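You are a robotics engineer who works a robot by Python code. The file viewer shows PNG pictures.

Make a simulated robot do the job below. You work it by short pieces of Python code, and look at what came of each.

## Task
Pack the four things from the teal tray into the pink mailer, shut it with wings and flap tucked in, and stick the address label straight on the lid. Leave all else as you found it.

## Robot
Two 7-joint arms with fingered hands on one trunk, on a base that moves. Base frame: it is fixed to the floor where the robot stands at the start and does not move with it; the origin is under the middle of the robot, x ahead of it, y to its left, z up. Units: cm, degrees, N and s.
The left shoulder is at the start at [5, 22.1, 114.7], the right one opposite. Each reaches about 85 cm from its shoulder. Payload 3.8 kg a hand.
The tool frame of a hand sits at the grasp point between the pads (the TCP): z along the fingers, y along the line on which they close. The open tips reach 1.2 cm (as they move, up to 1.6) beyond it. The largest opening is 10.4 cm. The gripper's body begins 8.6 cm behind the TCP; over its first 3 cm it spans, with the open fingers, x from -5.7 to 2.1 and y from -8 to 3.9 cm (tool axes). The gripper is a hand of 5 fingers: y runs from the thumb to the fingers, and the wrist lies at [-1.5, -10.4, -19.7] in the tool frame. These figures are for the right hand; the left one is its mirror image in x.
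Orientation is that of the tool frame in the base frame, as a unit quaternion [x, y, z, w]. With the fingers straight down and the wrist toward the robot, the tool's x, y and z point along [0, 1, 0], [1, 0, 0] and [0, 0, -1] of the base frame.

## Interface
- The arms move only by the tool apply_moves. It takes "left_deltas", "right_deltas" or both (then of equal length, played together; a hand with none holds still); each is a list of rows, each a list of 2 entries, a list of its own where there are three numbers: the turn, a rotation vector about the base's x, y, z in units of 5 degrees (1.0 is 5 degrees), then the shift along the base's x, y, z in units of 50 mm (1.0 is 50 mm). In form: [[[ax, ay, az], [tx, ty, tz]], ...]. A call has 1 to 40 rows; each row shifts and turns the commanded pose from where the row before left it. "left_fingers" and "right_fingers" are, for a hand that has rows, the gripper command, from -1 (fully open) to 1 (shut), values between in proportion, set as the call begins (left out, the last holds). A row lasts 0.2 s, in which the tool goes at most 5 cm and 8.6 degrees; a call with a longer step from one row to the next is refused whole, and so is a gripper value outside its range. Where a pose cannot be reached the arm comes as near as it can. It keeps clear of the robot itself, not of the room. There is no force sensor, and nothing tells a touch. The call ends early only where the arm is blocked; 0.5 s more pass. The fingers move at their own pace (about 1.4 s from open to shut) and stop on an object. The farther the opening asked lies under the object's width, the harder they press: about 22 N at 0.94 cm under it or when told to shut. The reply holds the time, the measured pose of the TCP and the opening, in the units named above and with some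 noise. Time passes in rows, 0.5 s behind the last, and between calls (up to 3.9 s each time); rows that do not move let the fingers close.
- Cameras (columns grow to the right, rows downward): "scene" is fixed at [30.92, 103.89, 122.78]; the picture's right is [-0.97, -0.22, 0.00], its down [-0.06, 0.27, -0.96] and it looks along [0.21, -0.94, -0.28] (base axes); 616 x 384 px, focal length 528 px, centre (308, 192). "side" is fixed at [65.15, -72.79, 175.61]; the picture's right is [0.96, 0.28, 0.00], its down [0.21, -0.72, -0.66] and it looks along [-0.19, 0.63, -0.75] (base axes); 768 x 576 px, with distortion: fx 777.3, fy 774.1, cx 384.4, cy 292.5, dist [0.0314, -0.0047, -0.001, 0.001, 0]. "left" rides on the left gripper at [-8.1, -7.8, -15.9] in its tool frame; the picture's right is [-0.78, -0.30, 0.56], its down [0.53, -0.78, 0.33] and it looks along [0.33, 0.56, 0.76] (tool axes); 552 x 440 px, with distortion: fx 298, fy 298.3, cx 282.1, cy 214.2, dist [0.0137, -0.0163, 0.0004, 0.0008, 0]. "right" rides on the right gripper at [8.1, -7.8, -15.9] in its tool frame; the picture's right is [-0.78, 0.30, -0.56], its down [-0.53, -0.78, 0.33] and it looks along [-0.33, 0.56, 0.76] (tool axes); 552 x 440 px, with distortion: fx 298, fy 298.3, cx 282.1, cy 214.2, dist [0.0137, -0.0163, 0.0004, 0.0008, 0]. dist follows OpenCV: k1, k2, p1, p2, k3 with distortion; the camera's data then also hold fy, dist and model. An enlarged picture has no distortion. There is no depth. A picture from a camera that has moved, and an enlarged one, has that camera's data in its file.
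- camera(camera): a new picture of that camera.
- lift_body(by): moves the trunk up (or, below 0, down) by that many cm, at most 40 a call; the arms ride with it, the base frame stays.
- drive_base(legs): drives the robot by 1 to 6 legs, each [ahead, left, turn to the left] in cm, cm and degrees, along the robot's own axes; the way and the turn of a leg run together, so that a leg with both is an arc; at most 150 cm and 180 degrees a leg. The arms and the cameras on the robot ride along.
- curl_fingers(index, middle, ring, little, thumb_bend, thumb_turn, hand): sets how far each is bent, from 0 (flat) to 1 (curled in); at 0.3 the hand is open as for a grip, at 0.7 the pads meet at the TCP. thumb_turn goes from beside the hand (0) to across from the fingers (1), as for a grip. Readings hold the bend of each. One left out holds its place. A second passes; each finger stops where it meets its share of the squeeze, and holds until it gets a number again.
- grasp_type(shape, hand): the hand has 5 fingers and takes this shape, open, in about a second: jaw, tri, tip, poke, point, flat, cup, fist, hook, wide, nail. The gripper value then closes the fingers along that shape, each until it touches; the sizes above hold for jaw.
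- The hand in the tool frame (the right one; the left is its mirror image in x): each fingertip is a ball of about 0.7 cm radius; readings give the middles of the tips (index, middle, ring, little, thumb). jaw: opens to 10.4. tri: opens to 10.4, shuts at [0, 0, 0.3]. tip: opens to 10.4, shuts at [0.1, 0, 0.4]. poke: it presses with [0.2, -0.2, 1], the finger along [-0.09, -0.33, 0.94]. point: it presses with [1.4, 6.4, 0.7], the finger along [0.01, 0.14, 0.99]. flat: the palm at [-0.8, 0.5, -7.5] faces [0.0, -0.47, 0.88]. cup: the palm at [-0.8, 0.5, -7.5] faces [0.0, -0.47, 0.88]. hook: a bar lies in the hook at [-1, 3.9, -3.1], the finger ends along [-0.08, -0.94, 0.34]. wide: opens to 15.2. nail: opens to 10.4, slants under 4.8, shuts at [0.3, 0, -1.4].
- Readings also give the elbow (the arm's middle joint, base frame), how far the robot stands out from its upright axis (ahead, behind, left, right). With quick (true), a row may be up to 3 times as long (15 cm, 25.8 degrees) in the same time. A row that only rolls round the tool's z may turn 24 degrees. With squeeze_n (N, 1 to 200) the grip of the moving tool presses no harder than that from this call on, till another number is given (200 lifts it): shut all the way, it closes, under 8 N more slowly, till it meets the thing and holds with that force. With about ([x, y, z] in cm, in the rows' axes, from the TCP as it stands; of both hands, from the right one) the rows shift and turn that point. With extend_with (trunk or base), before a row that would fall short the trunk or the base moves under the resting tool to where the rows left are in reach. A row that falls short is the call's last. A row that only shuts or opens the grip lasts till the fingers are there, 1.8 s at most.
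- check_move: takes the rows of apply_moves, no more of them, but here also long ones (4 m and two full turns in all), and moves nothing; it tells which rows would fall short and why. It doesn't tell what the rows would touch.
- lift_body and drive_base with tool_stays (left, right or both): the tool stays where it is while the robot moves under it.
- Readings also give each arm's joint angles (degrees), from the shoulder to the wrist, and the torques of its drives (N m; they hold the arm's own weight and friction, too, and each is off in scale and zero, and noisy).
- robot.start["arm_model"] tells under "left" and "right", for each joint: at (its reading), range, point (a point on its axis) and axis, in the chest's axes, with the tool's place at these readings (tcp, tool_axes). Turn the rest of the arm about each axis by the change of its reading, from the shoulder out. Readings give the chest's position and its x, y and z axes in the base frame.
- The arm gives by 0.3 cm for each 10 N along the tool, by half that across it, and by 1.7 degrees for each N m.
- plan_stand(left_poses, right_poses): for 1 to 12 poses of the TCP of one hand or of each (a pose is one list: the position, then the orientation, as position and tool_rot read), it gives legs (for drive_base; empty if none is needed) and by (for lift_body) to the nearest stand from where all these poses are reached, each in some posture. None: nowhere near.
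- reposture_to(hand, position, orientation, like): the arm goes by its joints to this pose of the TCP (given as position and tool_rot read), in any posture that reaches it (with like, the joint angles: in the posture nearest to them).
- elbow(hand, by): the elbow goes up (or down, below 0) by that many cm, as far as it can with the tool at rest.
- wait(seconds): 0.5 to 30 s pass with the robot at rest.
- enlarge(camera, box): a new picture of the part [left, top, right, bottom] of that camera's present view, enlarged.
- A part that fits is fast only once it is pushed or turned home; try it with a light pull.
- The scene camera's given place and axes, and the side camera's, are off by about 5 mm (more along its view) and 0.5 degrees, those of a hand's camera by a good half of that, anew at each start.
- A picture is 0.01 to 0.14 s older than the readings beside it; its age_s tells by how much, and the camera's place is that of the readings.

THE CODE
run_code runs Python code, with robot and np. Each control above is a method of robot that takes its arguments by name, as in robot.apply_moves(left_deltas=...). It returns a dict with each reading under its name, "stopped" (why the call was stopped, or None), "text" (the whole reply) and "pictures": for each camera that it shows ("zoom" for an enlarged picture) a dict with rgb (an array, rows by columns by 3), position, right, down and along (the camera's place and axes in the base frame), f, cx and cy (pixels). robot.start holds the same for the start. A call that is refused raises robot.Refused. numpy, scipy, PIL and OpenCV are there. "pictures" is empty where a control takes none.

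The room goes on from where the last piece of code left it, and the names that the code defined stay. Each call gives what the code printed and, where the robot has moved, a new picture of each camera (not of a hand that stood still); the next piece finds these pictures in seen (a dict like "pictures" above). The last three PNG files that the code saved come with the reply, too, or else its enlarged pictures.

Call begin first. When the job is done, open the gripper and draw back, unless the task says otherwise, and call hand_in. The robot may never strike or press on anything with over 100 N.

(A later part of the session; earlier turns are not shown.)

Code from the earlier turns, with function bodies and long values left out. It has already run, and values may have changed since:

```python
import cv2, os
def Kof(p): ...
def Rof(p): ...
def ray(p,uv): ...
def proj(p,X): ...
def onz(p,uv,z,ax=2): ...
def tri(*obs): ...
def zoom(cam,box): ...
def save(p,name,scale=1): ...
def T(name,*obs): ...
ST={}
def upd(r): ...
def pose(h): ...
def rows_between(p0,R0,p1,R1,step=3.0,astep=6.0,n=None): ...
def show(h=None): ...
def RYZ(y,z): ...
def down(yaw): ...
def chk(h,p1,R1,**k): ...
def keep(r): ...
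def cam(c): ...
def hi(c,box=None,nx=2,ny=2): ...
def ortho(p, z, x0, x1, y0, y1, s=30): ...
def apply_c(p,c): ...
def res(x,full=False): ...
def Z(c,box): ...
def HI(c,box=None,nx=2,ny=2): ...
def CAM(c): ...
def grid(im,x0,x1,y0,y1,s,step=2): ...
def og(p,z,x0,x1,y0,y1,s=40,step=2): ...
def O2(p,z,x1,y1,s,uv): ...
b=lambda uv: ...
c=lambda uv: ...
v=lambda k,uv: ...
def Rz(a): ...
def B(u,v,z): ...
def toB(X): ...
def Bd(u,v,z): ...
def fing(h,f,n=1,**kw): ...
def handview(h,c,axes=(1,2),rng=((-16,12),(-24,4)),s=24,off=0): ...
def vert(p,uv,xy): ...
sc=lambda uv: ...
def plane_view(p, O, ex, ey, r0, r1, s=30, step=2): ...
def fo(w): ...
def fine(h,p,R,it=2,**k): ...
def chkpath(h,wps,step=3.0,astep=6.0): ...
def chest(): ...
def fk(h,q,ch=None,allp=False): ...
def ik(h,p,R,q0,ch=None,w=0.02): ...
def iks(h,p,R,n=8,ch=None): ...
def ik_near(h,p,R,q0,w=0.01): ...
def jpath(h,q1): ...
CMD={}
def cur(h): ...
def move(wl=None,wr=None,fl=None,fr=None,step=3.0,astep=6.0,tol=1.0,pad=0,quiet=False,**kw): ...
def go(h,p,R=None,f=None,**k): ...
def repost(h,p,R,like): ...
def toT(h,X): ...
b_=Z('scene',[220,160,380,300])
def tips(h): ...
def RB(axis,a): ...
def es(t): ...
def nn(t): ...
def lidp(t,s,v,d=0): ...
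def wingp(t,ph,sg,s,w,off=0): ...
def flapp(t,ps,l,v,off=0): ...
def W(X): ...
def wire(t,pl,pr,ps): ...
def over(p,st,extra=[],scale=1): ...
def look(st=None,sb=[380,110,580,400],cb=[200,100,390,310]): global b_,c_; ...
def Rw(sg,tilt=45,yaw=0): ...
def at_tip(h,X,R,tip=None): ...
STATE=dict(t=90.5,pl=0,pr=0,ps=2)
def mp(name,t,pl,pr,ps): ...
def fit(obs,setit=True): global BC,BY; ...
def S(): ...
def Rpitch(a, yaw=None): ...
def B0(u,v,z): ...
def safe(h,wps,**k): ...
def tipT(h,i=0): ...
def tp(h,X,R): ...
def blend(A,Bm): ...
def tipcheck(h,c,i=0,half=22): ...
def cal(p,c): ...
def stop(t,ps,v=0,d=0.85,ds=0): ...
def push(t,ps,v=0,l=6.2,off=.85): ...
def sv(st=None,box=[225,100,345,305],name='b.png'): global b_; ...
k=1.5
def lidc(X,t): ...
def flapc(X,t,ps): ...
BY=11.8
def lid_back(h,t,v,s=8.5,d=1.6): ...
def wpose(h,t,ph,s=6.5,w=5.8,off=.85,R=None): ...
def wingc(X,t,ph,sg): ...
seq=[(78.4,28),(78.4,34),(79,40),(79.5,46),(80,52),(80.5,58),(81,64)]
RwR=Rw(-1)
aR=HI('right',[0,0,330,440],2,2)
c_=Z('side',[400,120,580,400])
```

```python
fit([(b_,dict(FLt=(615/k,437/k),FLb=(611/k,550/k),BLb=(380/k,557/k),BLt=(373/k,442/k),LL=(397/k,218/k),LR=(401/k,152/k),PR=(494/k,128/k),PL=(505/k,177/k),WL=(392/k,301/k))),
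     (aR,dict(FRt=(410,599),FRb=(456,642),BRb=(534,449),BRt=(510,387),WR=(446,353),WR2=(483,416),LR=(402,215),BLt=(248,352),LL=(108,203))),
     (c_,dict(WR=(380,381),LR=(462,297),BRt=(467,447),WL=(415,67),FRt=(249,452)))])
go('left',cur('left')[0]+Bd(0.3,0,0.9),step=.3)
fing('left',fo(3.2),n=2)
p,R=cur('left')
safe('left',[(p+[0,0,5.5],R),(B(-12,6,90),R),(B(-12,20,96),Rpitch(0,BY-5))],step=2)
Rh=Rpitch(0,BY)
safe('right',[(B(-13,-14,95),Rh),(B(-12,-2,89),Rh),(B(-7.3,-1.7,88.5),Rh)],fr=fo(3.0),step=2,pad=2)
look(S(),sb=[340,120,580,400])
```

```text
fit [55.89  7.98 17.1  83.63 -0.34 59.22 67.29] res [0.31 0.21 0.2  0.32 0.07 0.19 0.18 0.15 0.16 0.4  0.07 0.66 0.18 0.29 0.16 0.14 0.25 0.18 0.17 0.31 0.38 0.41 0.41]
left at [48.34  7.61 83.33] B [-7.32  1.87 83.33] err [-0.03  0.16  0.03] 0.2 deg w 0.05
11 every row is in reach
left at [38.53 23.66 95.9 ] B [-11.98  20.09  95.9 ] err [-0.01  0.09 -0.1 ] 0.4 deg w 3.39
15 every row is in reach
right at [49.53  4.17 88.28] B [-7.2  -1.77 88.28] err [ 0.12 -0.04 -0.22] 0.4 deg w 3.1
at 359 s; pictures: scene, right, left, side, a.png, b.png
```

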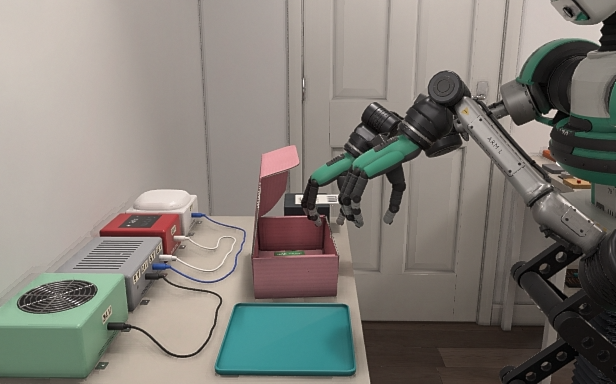

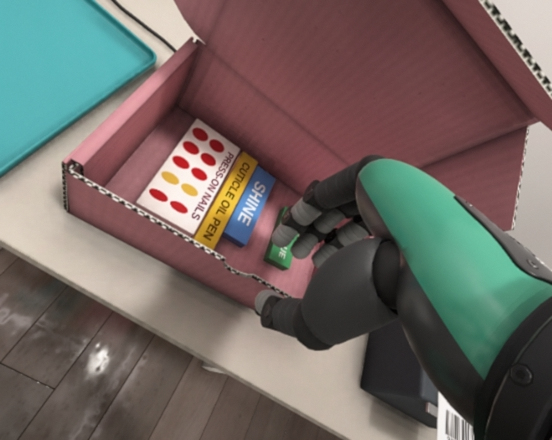

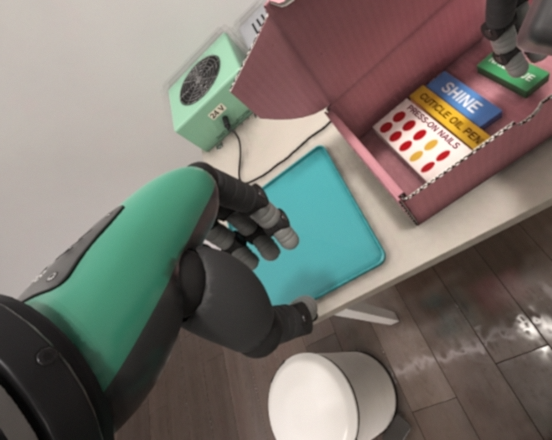

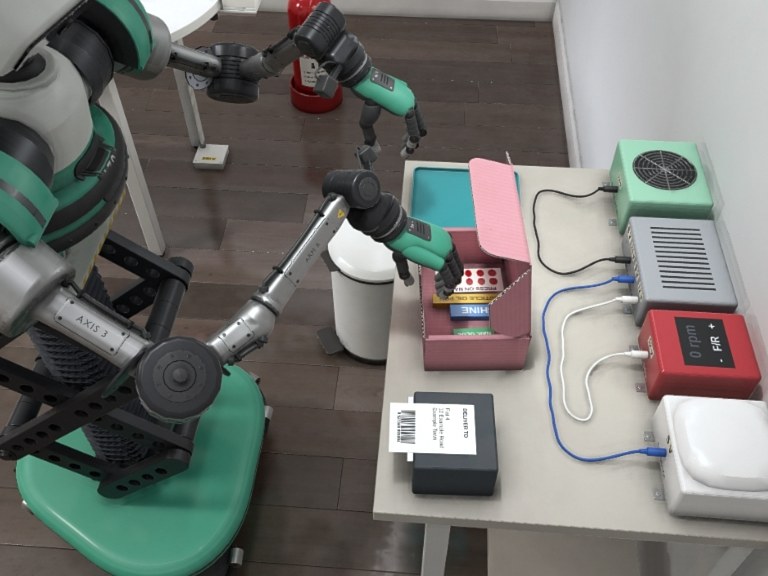

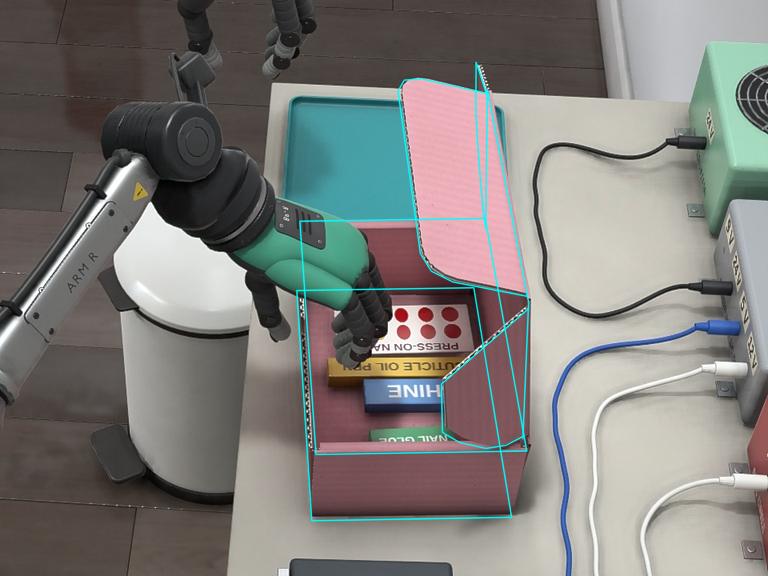

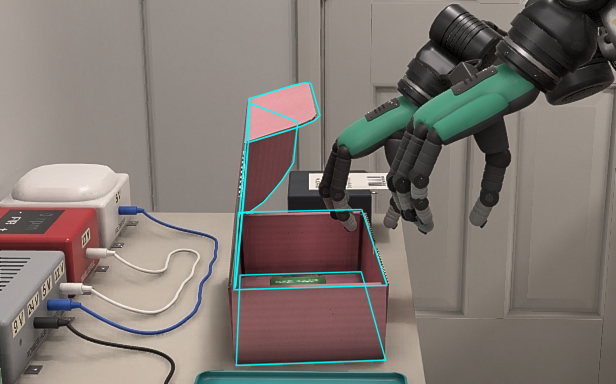

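```python
safe('right',[(B(-7.4,-1.7,83.5),Rh)],step=1.0)
fing('right',1,squeeze_n=20);print(ST['right_grip_width'],ST['right_fingertips'])
go('right',B(-7.2,-1.7,83.4),Rh,step=.3)
tq0=np.array(ST['right_joint torques'])
go('right',B(-7.4,-1.7,82.3),Rh,step=.3,tol=1.4)
print(np.array(ST['right_joint torques'])-tq0,ST['right_fingertips'])
p0,_=at_tip('left',wingp(83,0,1,7,5.8,1.6),Rw(1,yaw=-5))
safe('left',[(p0+Bd(-5,7,5),Rw(1,yaw=-5))],step=2,fl=-1)
look(None,sb=[340,120,580,400]);aL=HI('left',[222,0,552,440],2,2);save(aL,'c.png')
```

```text
2 every row is in reach
right at [49.26  4.09 83.19] B [-7.48 -1.77 83.19] err [-0.06 -0.09 -0.31] 0.3 deg w 3.1
0.0 [[0.56, 0.38, 0.3], [-1.04, 0.41, 0.4], [-2.69, 0.41, -0.04], [-4.19, 0.26, -1.16], [0.0, -0.93, 0.24]]
right at [49.37  4.13 83.16] B [-7.36 -1.76 83.16] err [-0.14 -0.11 -0.24] 0.3 deg w 0.0
right at [49.32  4.43 83.15] B [-7.32 -1.46 83.15] err [0.   0.25 0.85] 0.8 deg w 0.0
[-7.17  5.33 -3.93 -3.53  1.32 -1.18 -0.05] [[0.36, 0.37, 0.34], [-1.1, 0.37, 0.27], [-2.88, 0.25, 0.0], [-4.21, 0.16, -1.33], [0.01, -0.8, 0.11]]
8 every row is in reach
left at [46.03 30.74 98.04] B [-2.73 24.66 98.04] err [-0.07  0.13  0.07] 0.4 deg w 10.18
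at 367 s; pictures: scene, right, left, side, a.png, b.png, c.png
```

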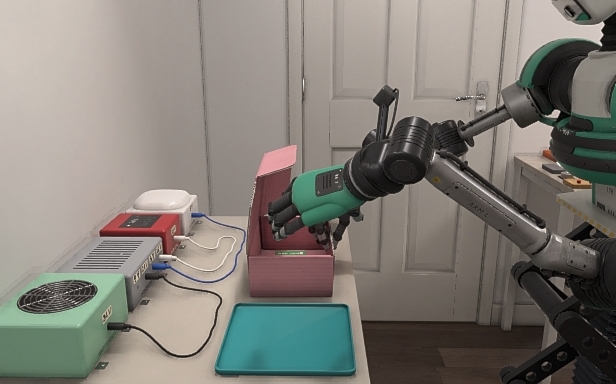

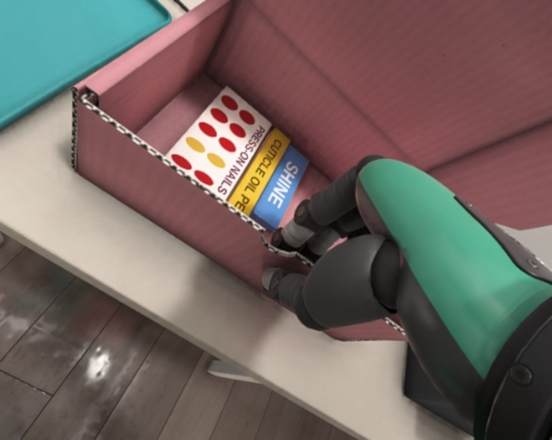

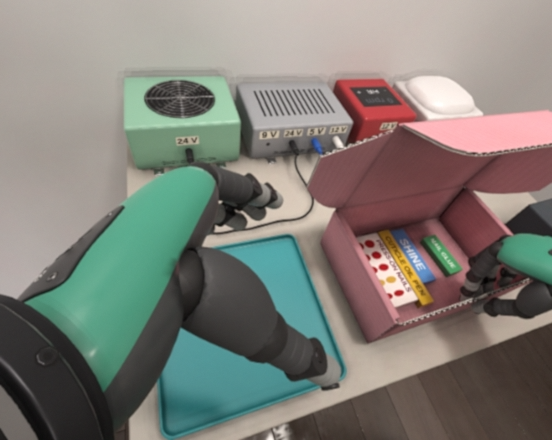

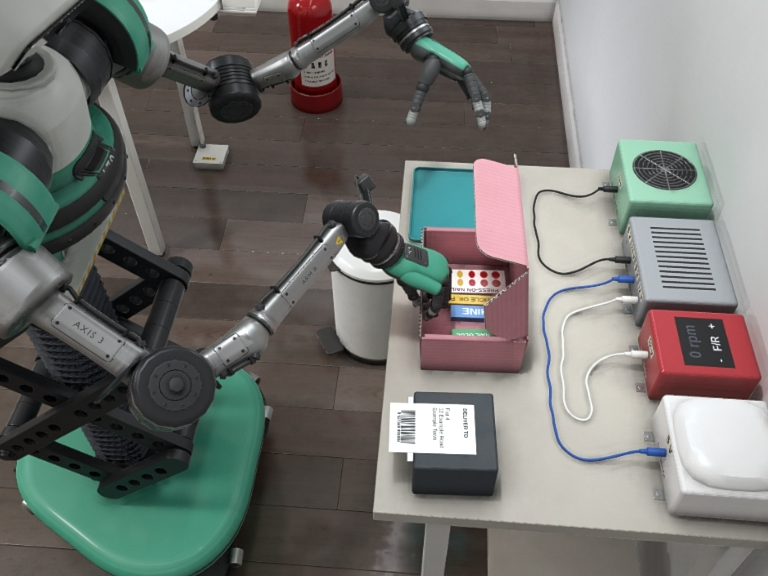

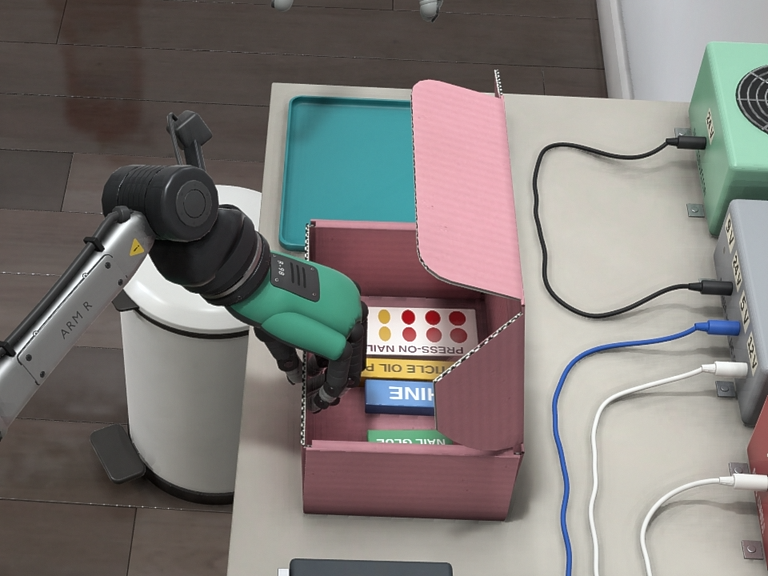

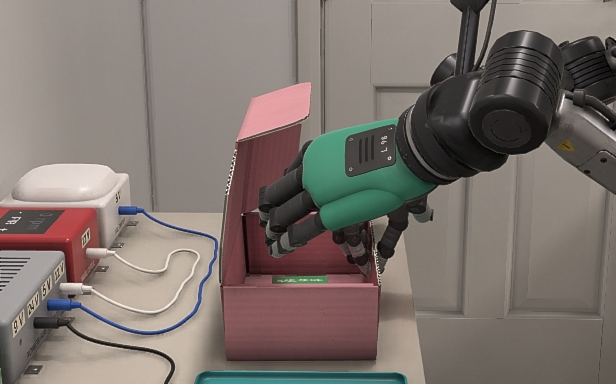

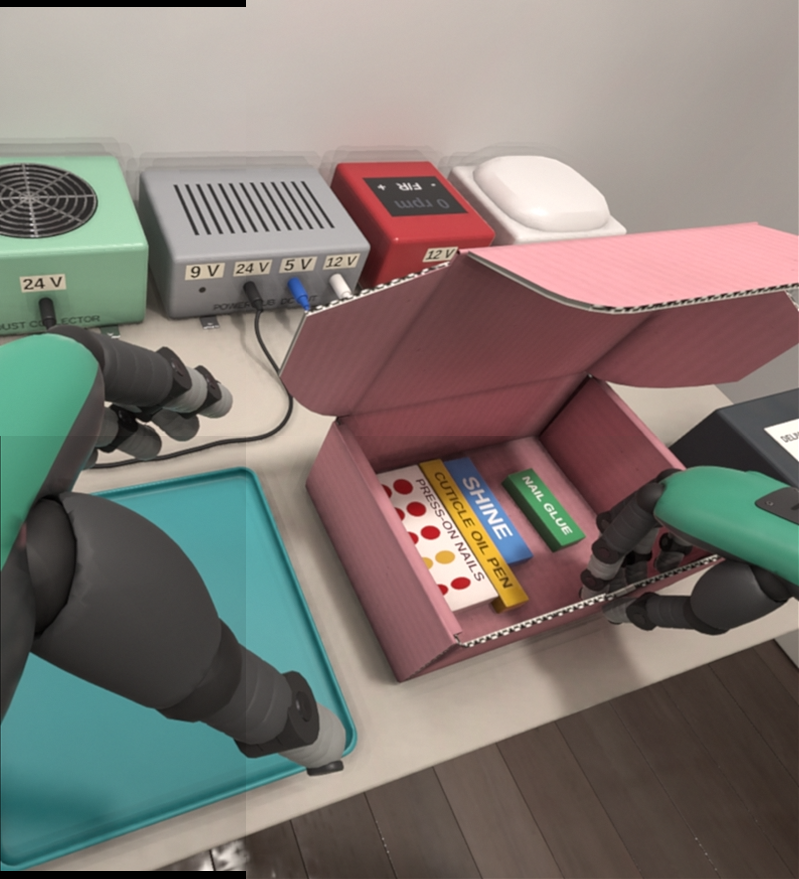

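```python
fit([(b_,dict(FLt=(380,287),FLb=(377,360),BLb=(227,360),BLt=(222,286),LL=(236,141),LR=(251,98),PR=(308,83),WL=(225,195))),
     (aL,dict(FLt=(458,648),FLb=(400,683),BLb=(307,482),BLt=(335,419),WL=(303,315),WL2=(280,376),LL=(460,252),LR=(757,223))),
     (c_,dict(WR=(434,382),LR=(521,300),BRt=(523,453),WL=(496,71),FRt=(303,448),FRb=(303,514),BRb=(505,521)))])
t=STATE['t']
safe('left',[lid_back('left',t,17,10,5),lid_back('left',t,6.5,8.5,3)],step=1.5)
safe('left',[lid_back('left',a,6.5) for a in (85,90,95,99)],step=.6)
safe('left',[lid_back('left',90,6.5),lid_back('left',82,7,8.5,3),lid_back('left',82,21,9,4),lid_back('left',90,22,8,-1.5)],step=1.2)
sv((90,0,59,67),box=[215,100,355,305])
aL=HI('left',[222,0,552,440],2,2);save(over(aL,(90,0,59,67)),'c.png')
```

```text
fit [56.1   7.75 13.54 84.74 -0.59 60.69 69.17] res [0.22 0.05 0.15 0.36 0.08 0.24 0.29 0.18 0.53 0.25 0.4  0.2  0.21 0.25 0.19 0.29 0.19 0.49 0.58 0.29 0.44 0.28 0.28]
7 every row is in reach
left at [52.25 14.05 93.91] B [-2.26  7.03 93.91] err [ 0.03 -0.07 -0.1 ] 0.4 deg w 10.18
4 every row is in reach
left at [55.64 15.06 94.39] B [ 1.27  7.22 94.39] err [ 0.    0.12 -0.08] 0.4 deg w 10.19
10 every row is in reach
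left at [53.6  30.46 93.86] B [ 2.89 22.67 93.86] err [-0.11  0.04  0.04] 0.5 deg w 10.14
at 377 s; pictures: scene, left, side, b.png, c.png
```

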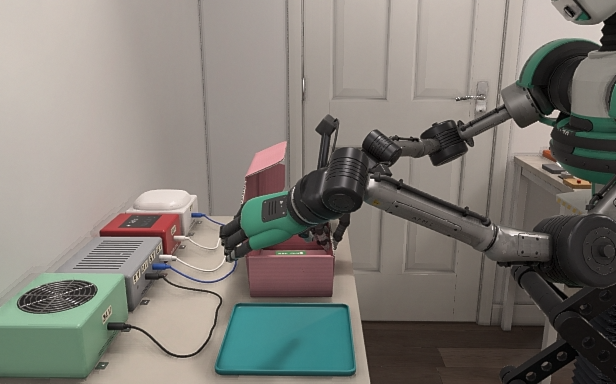

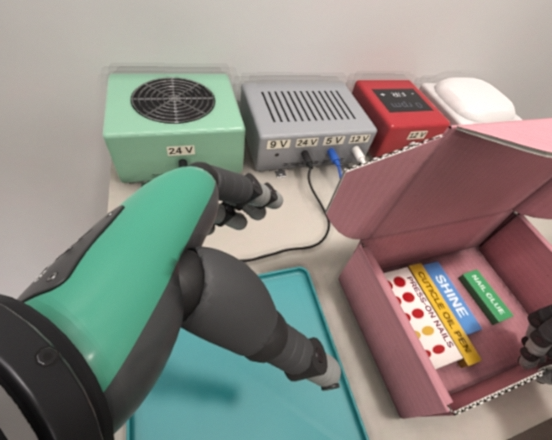

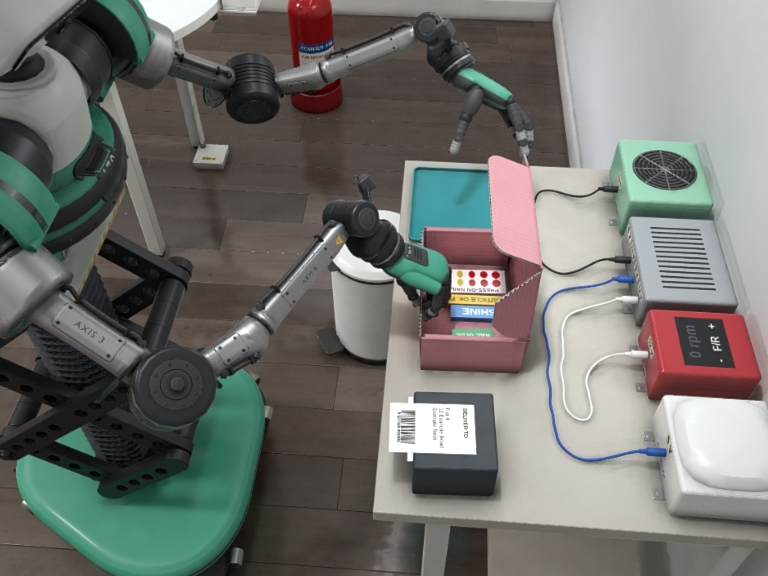

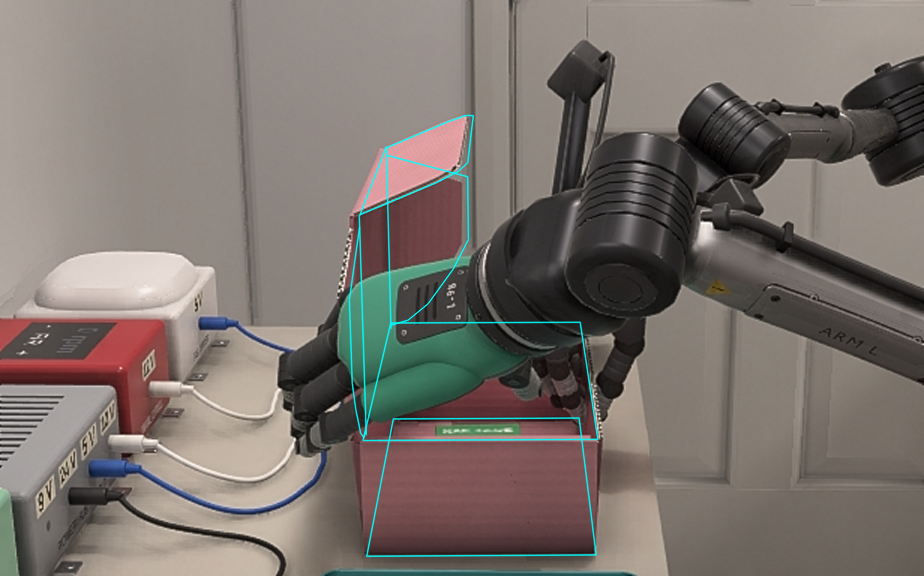

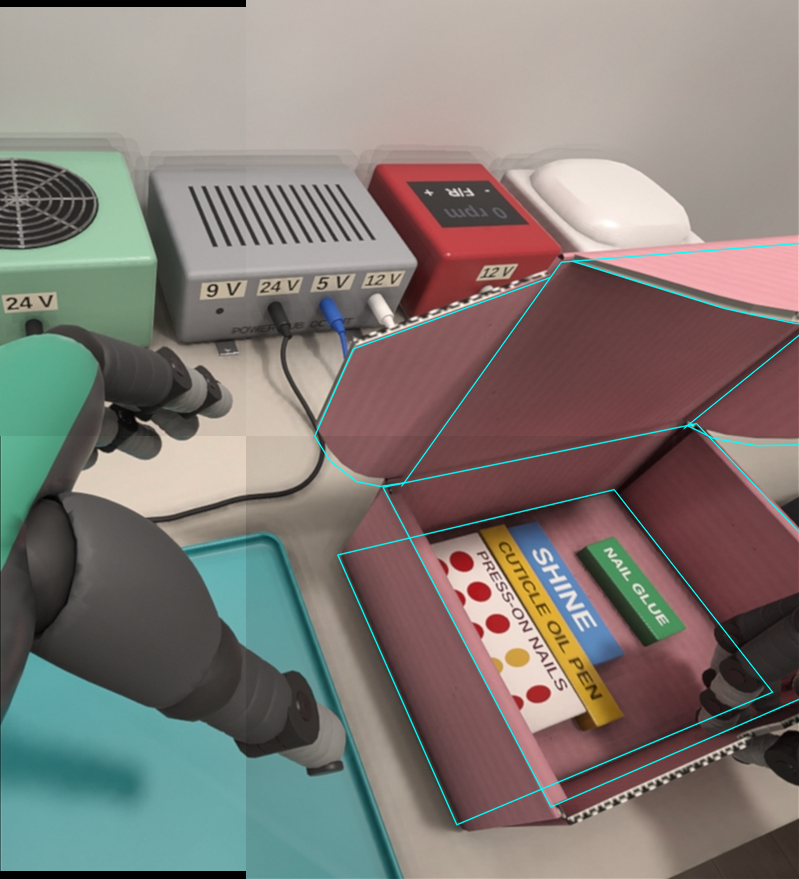

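```python
t=91
safe('left',[wpose('left',t,0,s=6.7,w=9,off=1.7),wpose('left',t,0,s=6.7,w=5.7,off=1.5)],step=1.2)
RwL=Rw(1)
pts=[wingp(t,ph,1,6.7-ph/45*0.2,5.7,.85) for ph in range(0,41,5)]+[[3.5,15.0,92.3],[2.6,14.4,92.15],[1.8,13.7,92.0]]
safe('left',[at_tip('left',X,RwL) for X in pts],step=.5)
print(toB(tips('left')[0]))
aL=Z('left',[212,90,552,400]);save(over(aL,(78,50,59,67),scale=1.5),'c.png')
c_=Z('side',[400,120,580,400]);save(over(c_,(78,50,59,67)),'a.png')
```

```text
3 every row is in reach
left at [55.1  24.88 92.46] B [ 3.04 16.89 92.46] err [-0.06 -0.03 -0.04] 0.3 deg w 10.14
12 every row is in reach
left at [48.81 20.68 91.87] B [-4.05 14.28 91.87] err [ 0.01 -0.02  0.05] 0.3 deg w 10.16
[ 0.87 13.48 91.9 ]
at 385 s; pictures: scene, left, side, c.png, a.png
```

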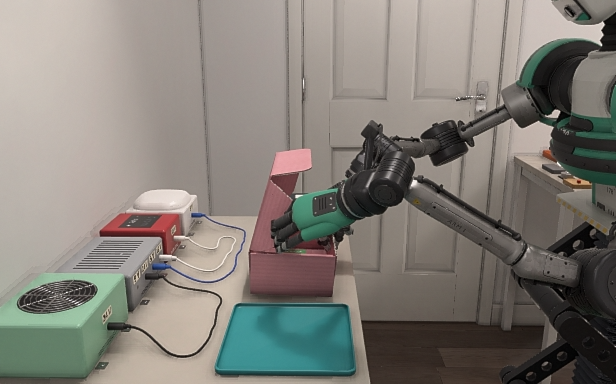

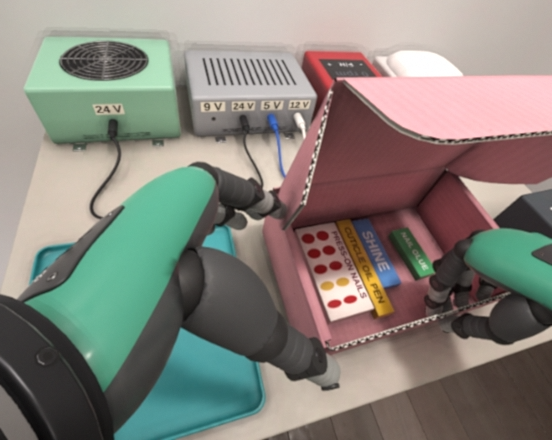

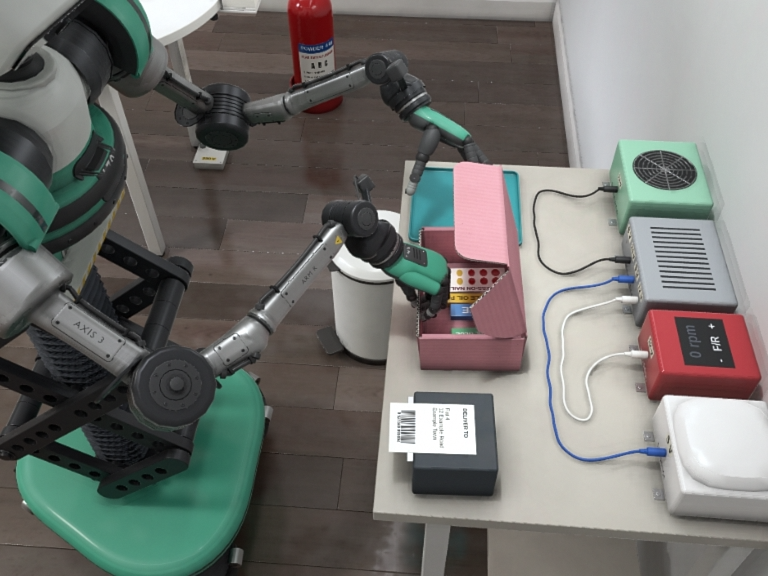

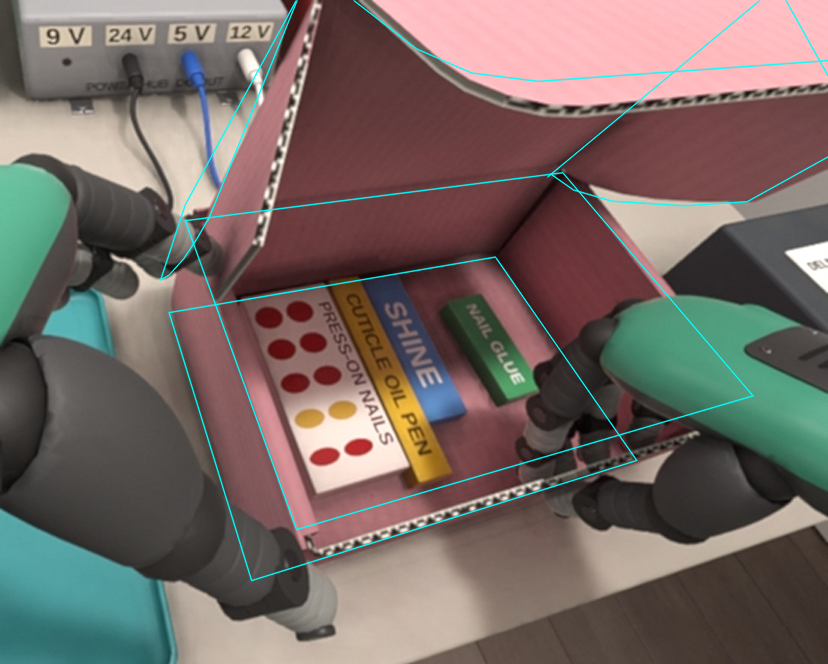

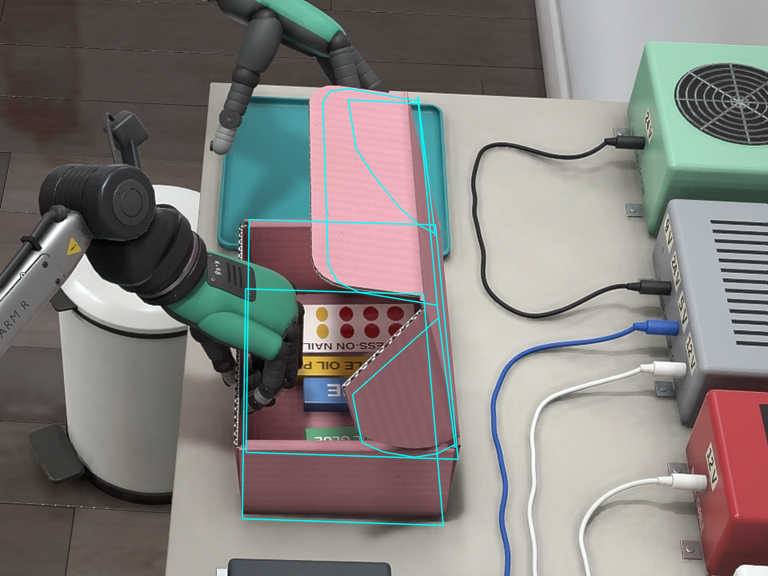

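```python
safe('left',[at_tip('left',X,RwL) for X in([1.6,12.7,91.9],[1.6,11.9,91.85],[1.7,11.1,91.8])],step=.4)
print(toB(tips('left')[0]))
aL=Z('left',[212,60,552,370]);save(over(aL,(80,90,59,67),scale=1.5),'a.png')
safe('left',[at_tip('left',X,RwL) for X in([1.7,13.5,92.2],[1.5,16,93],[-2,21,97])],step=.8)
go('right',cur('right')[0]+Bd(0.2,0,1.1),step=.3)
fing('right',fo(3.2),n=2)
p,R=cur('right')
safe('right',[(p+[0,0,5.5],R),(B(-12,-6,90),R),(B(-12,-18,96),R),at_tip('right',[-2,-21,97],Rw(-1))],step=2,fr=fo(3.2))
fing('right',-1,n=4)
aL=HI('left',[222,0,552,440],2,2);save(aL,'b.png')
aR=HI('right',[0,0,330,440],2,2);save(aR,'c.png')
```

```text
3 every row is in reach
left at [49.19 18.28 91.65] B [-4.25 11.86 91.65] err [-0.12  0.13  0.03] 0.3 deg w 10.06
[ 0.59 10.98 91.72]
5 every row is in reach
left at [43.34 26.9  96.81] B [-7.92 21.61 96.81] err [-0.06 -0.01 -0.01] 0.3 deg w 10.31
right at [49.43  4.19 83.19] B [-7.31 -1.9  83.19] err [-0.08 -0.03 -0.21] 0.2 deg w 0.0
18 every row is in reach
right at [ 53.72 -15.11  96.74] B [ -7.66 -21.66  96.74] err [ 0.14  0.01 -0.11] 0.4 deg w 3.27
at 410 s; pictures: scene, right, left, side, a.png, b.png, c.png
```

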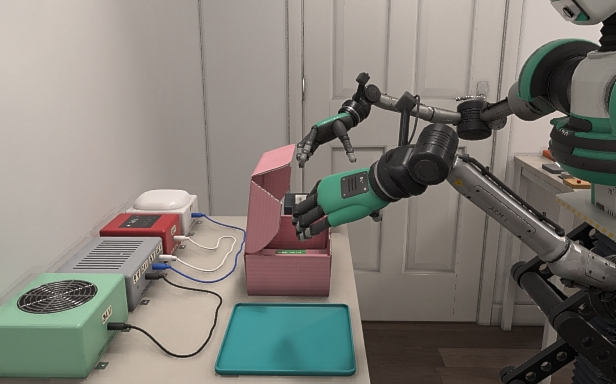

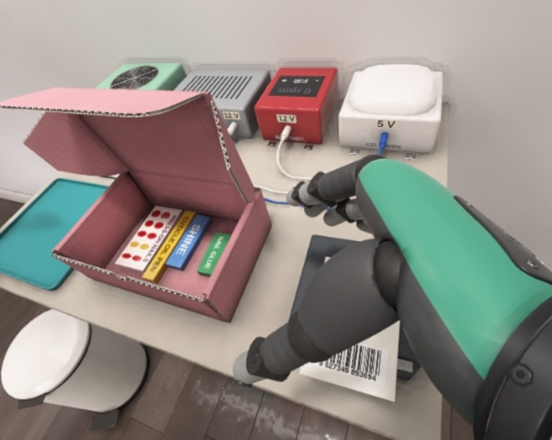

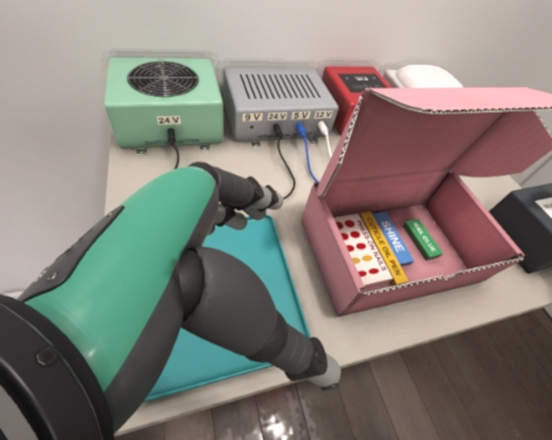

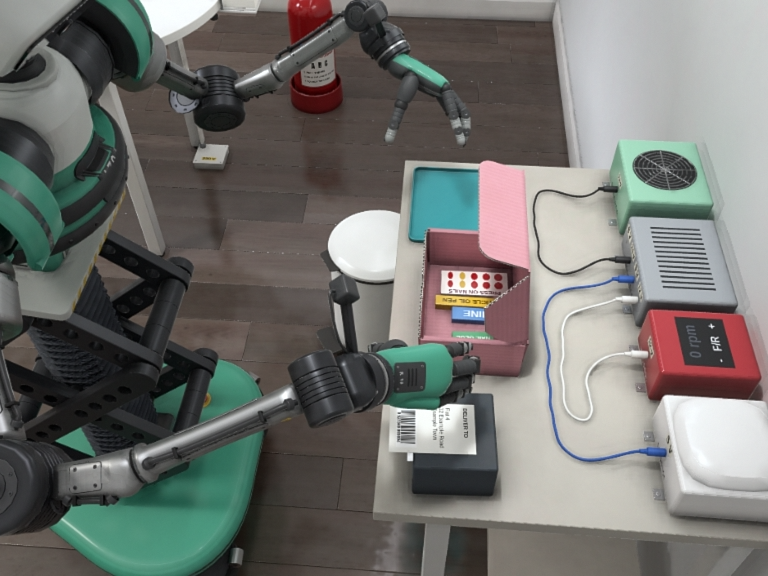

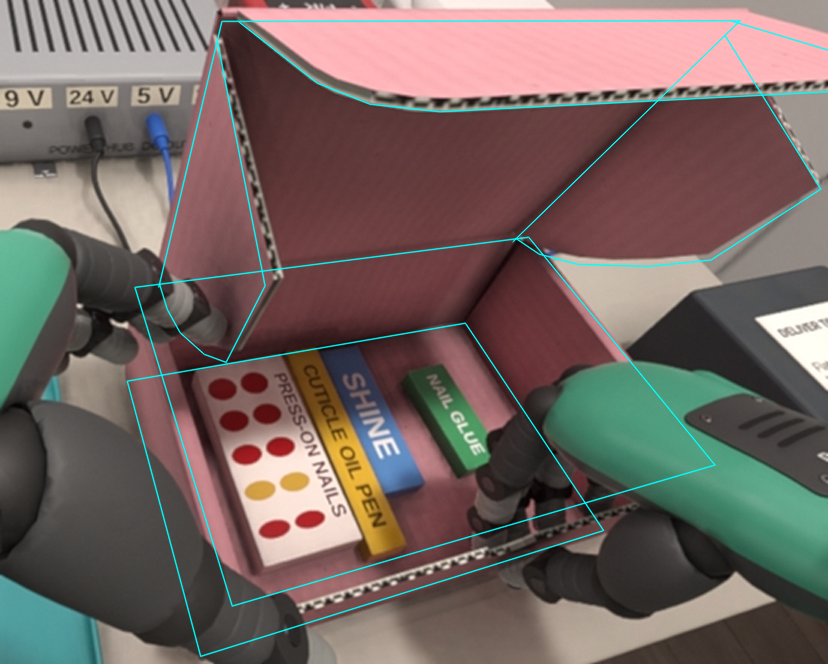

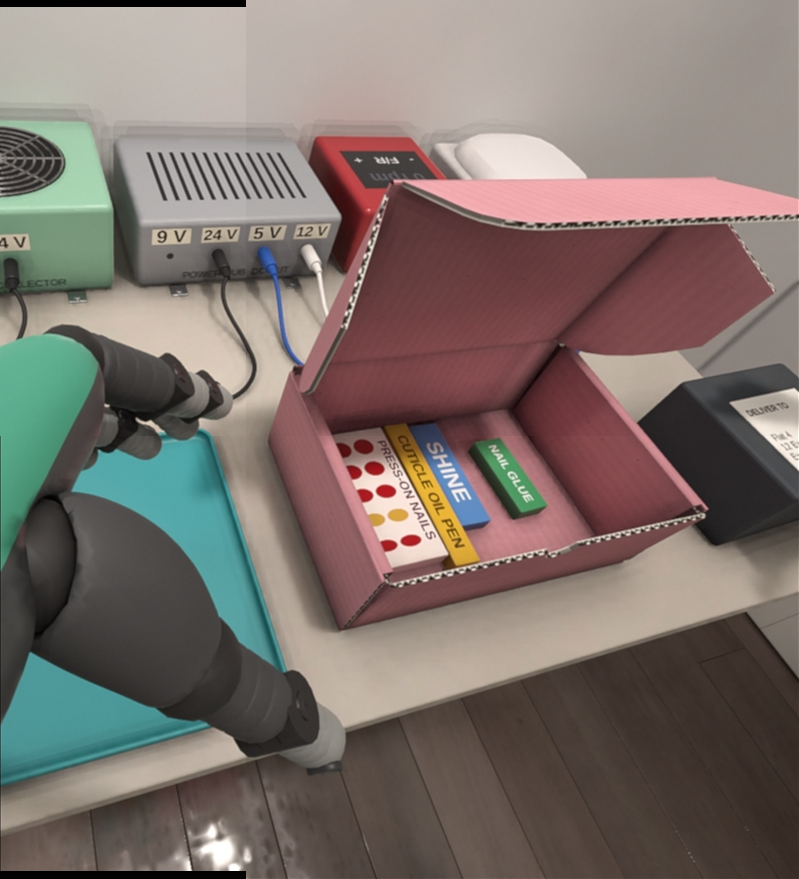

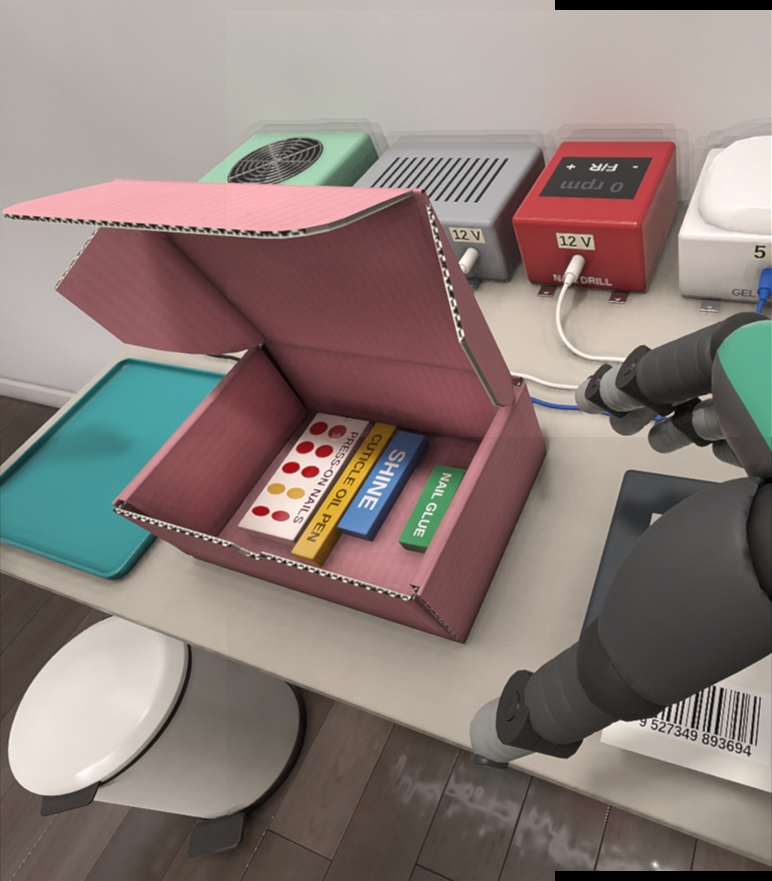

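```python
ptsL=dict(FLt=(385,585),FRt=(707,514),BLt=(295,368),BRt=(568,346),FLb=(341,630),FRb=(620,564),BLb=(268,442),WL=(342,327),WL2=(310,393),WR=(774,291),WR2=(731,341),LL=(394,182),LR=(713,180))
ptsR=dict(FLt=(112,506),FRt=(420,600),BLt=(254,346),BRt=(526,381),FRb=(463,643),BRb=(547,456),WL=(56,289),WL2=(128,343),WR=(463,339),WR2=(505,405),LL=(116,181),LR=(421,191))
fit([(aL,ptsL),(aR,ptsR)])
for kk in ptsL:
    if kk in ptsR: X,r_=tri((aL,ptsL[kk]),(aR,ptsR[kk]));print(kk,toB(X),r_,mp(kk,*S()))
print('inner BL',toB(tri((aL,(300,371)),(aR,(262,346)))[0]))
save(over(aL,S()),'b.png');save(over(aR,S()),'c.png')
```

```text
fit [56.25  7.42 11.55 85.89 58.09 57.42 69.17] res [0.33 0.31 0.42 0.13 0.22 0.19 0.1  0.11 0.08 0.42 1.05 0.08 0.   0.18 0.21 0.12 0.36 0.26 0.05 0.45 0.69 0.31 0.28 0.1  0.11]
FLt [-7.68 11.66 85.93] [0.07 0.07] [-7.45 11.75 86.  ]
FRt [ -7.68 -11.74  85.86] [0.05 0.05] [ -7.45 -11.75  86.  ]
BLt [ 7.38 11.52 86.19] [0.22 0.22] [ 7.4  11.75 86.  ]
BRt [  7.6  -11.71  86.  ] [0.2 0.2] [  7.4  -11.75  86.  ]
FRb [ -7.41 -11.49  78.04] [0.09 0.09] [ -7.45 -11.75  78.05]
WL [ 0.85 14.16 96.48] [0.01 0.01] [ 0.61 14.3  96.85]
WL2 [ 1.46 14.1  91.31] [0.09 0.09] [ 0.98 14.3  91.76]
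WR [  0.82 -13.9   96.71] [0.04 0.04] [  0.66 -14.37  96.85]
WR2 [  0.71 -14.92  92.61] [0. 0.] [  1.02 -14.37  91.76]
LL [  6.27  10.5  100.38] [0.01 0.01] [  6.32  10.4  100.41]
LR [  6.27 -10.32 100.45] [0.01 0.01] [  6.32 -10.4  100.41]
inner BL [ 7.54 11.05 85.9 ]
at 410 s; pictures: b.png, c.png
```

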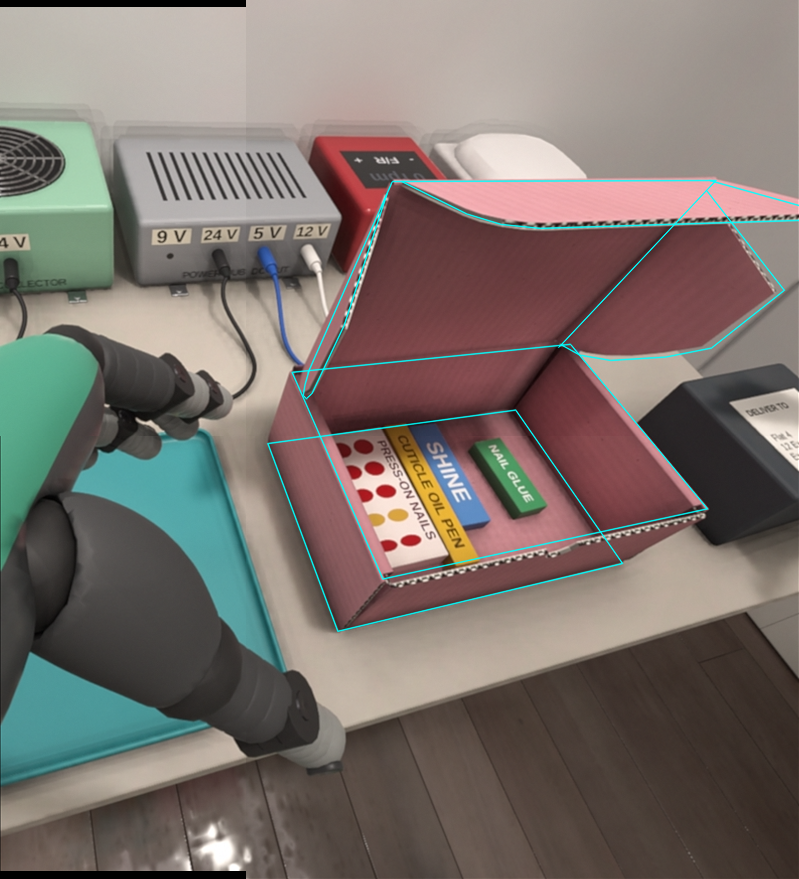

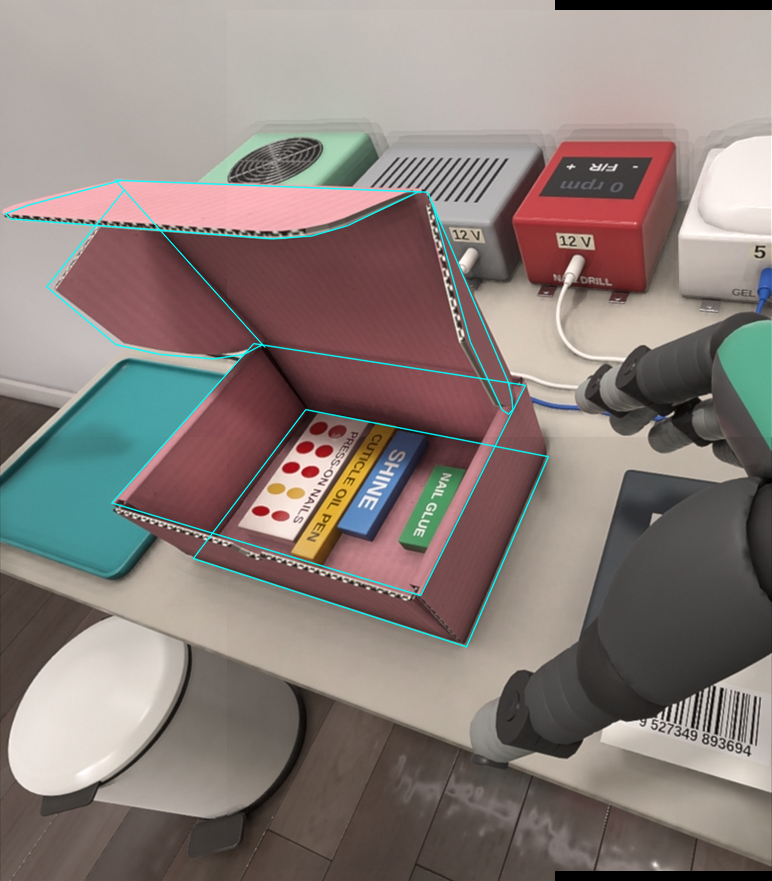

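```python
HU=7.4
for h in('left','right'): CMD.pop(h,None)
IDX={h:tipT(h) for h in('left','right')};print(IDX)
t=STATE['t']
def both(t,ph,s=10,w=3.8,off=.75,dz=0,du=0):
    out=[]
    for h,sg in(('left',1),('right',-1)):
        out.append(at_tip(h,wingp(t,ph,sg,s,w,off)+[du,0,dz],Rw(sg)))
    return out
def go2(lst,**k):
    return move(wl=[q[0] for q in lst],wr=[q[1] for q in lst],**k)
full=[both(t,58,off=3),both(t,58,off=1.2)]+[both(t,p) for p in(60,70,80,92)]+[both(a,92) for a in(75,65,55,45,35)]
chkpath('left',[q[0] for q in full]);chkpath('right',[q[1] for q in full])
go2(full[:2],step=1.2)
go2([both(t,p) for p in(60,65,70,75,80,85,90,93)],step=.4)
def look2(st=None):
    global aL,aR,c_,b_
    aL=Z('left',[212,70,552,380]);aR=Z('right',[0,70,340,380])
    f=lambda p:(over(p,st,scale=1.3) if st else cv2.resize(p['rgb'],None,fx=1.3,fy=1.3,interpolation=cv2.INTER_CUBIC))
    save(np.hstack([f(aL),f(aR)]),'a.png')
    sv(st,box=[215,120,365,305])
    print(toB(tips('left')[0]),toB(tips('right')[0]))
look2((t,93,93,68))
```

```text
{'left': array([-0.61,  5.81,  0.26]), 'right': array([0.71, 5.74, 0.29])}
14 every row is in reach
13 every row is in reach
left at [51.7  21.05 95.63] B [-1.73 14.27 95.63] err [-0.03  0.02  0.09] 0.2 deg w 10.31
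right at [57.35 -6.99 95.49] B [ -1.81 -14.33  95.49] err [-0.17 -0.03 -0.  ] 0.4 deg w 9.76
left at [50.84 18.57 95.49] B [-3.07 12.01 95.49] err [-0.17  0.22  0.04] 0.3 deg w 10.16
right at [55.67 -4.77 95.37] B [ -3.01 -11.82  95.37] err [-0.13  0.01 -0.03] 0.3 deg w 9.74
[ 2.95 11.42 95.74] [  2.73 -11.19  95.62]
at 421 s; pictures: scene, right, left, side, a.png, b.png
```

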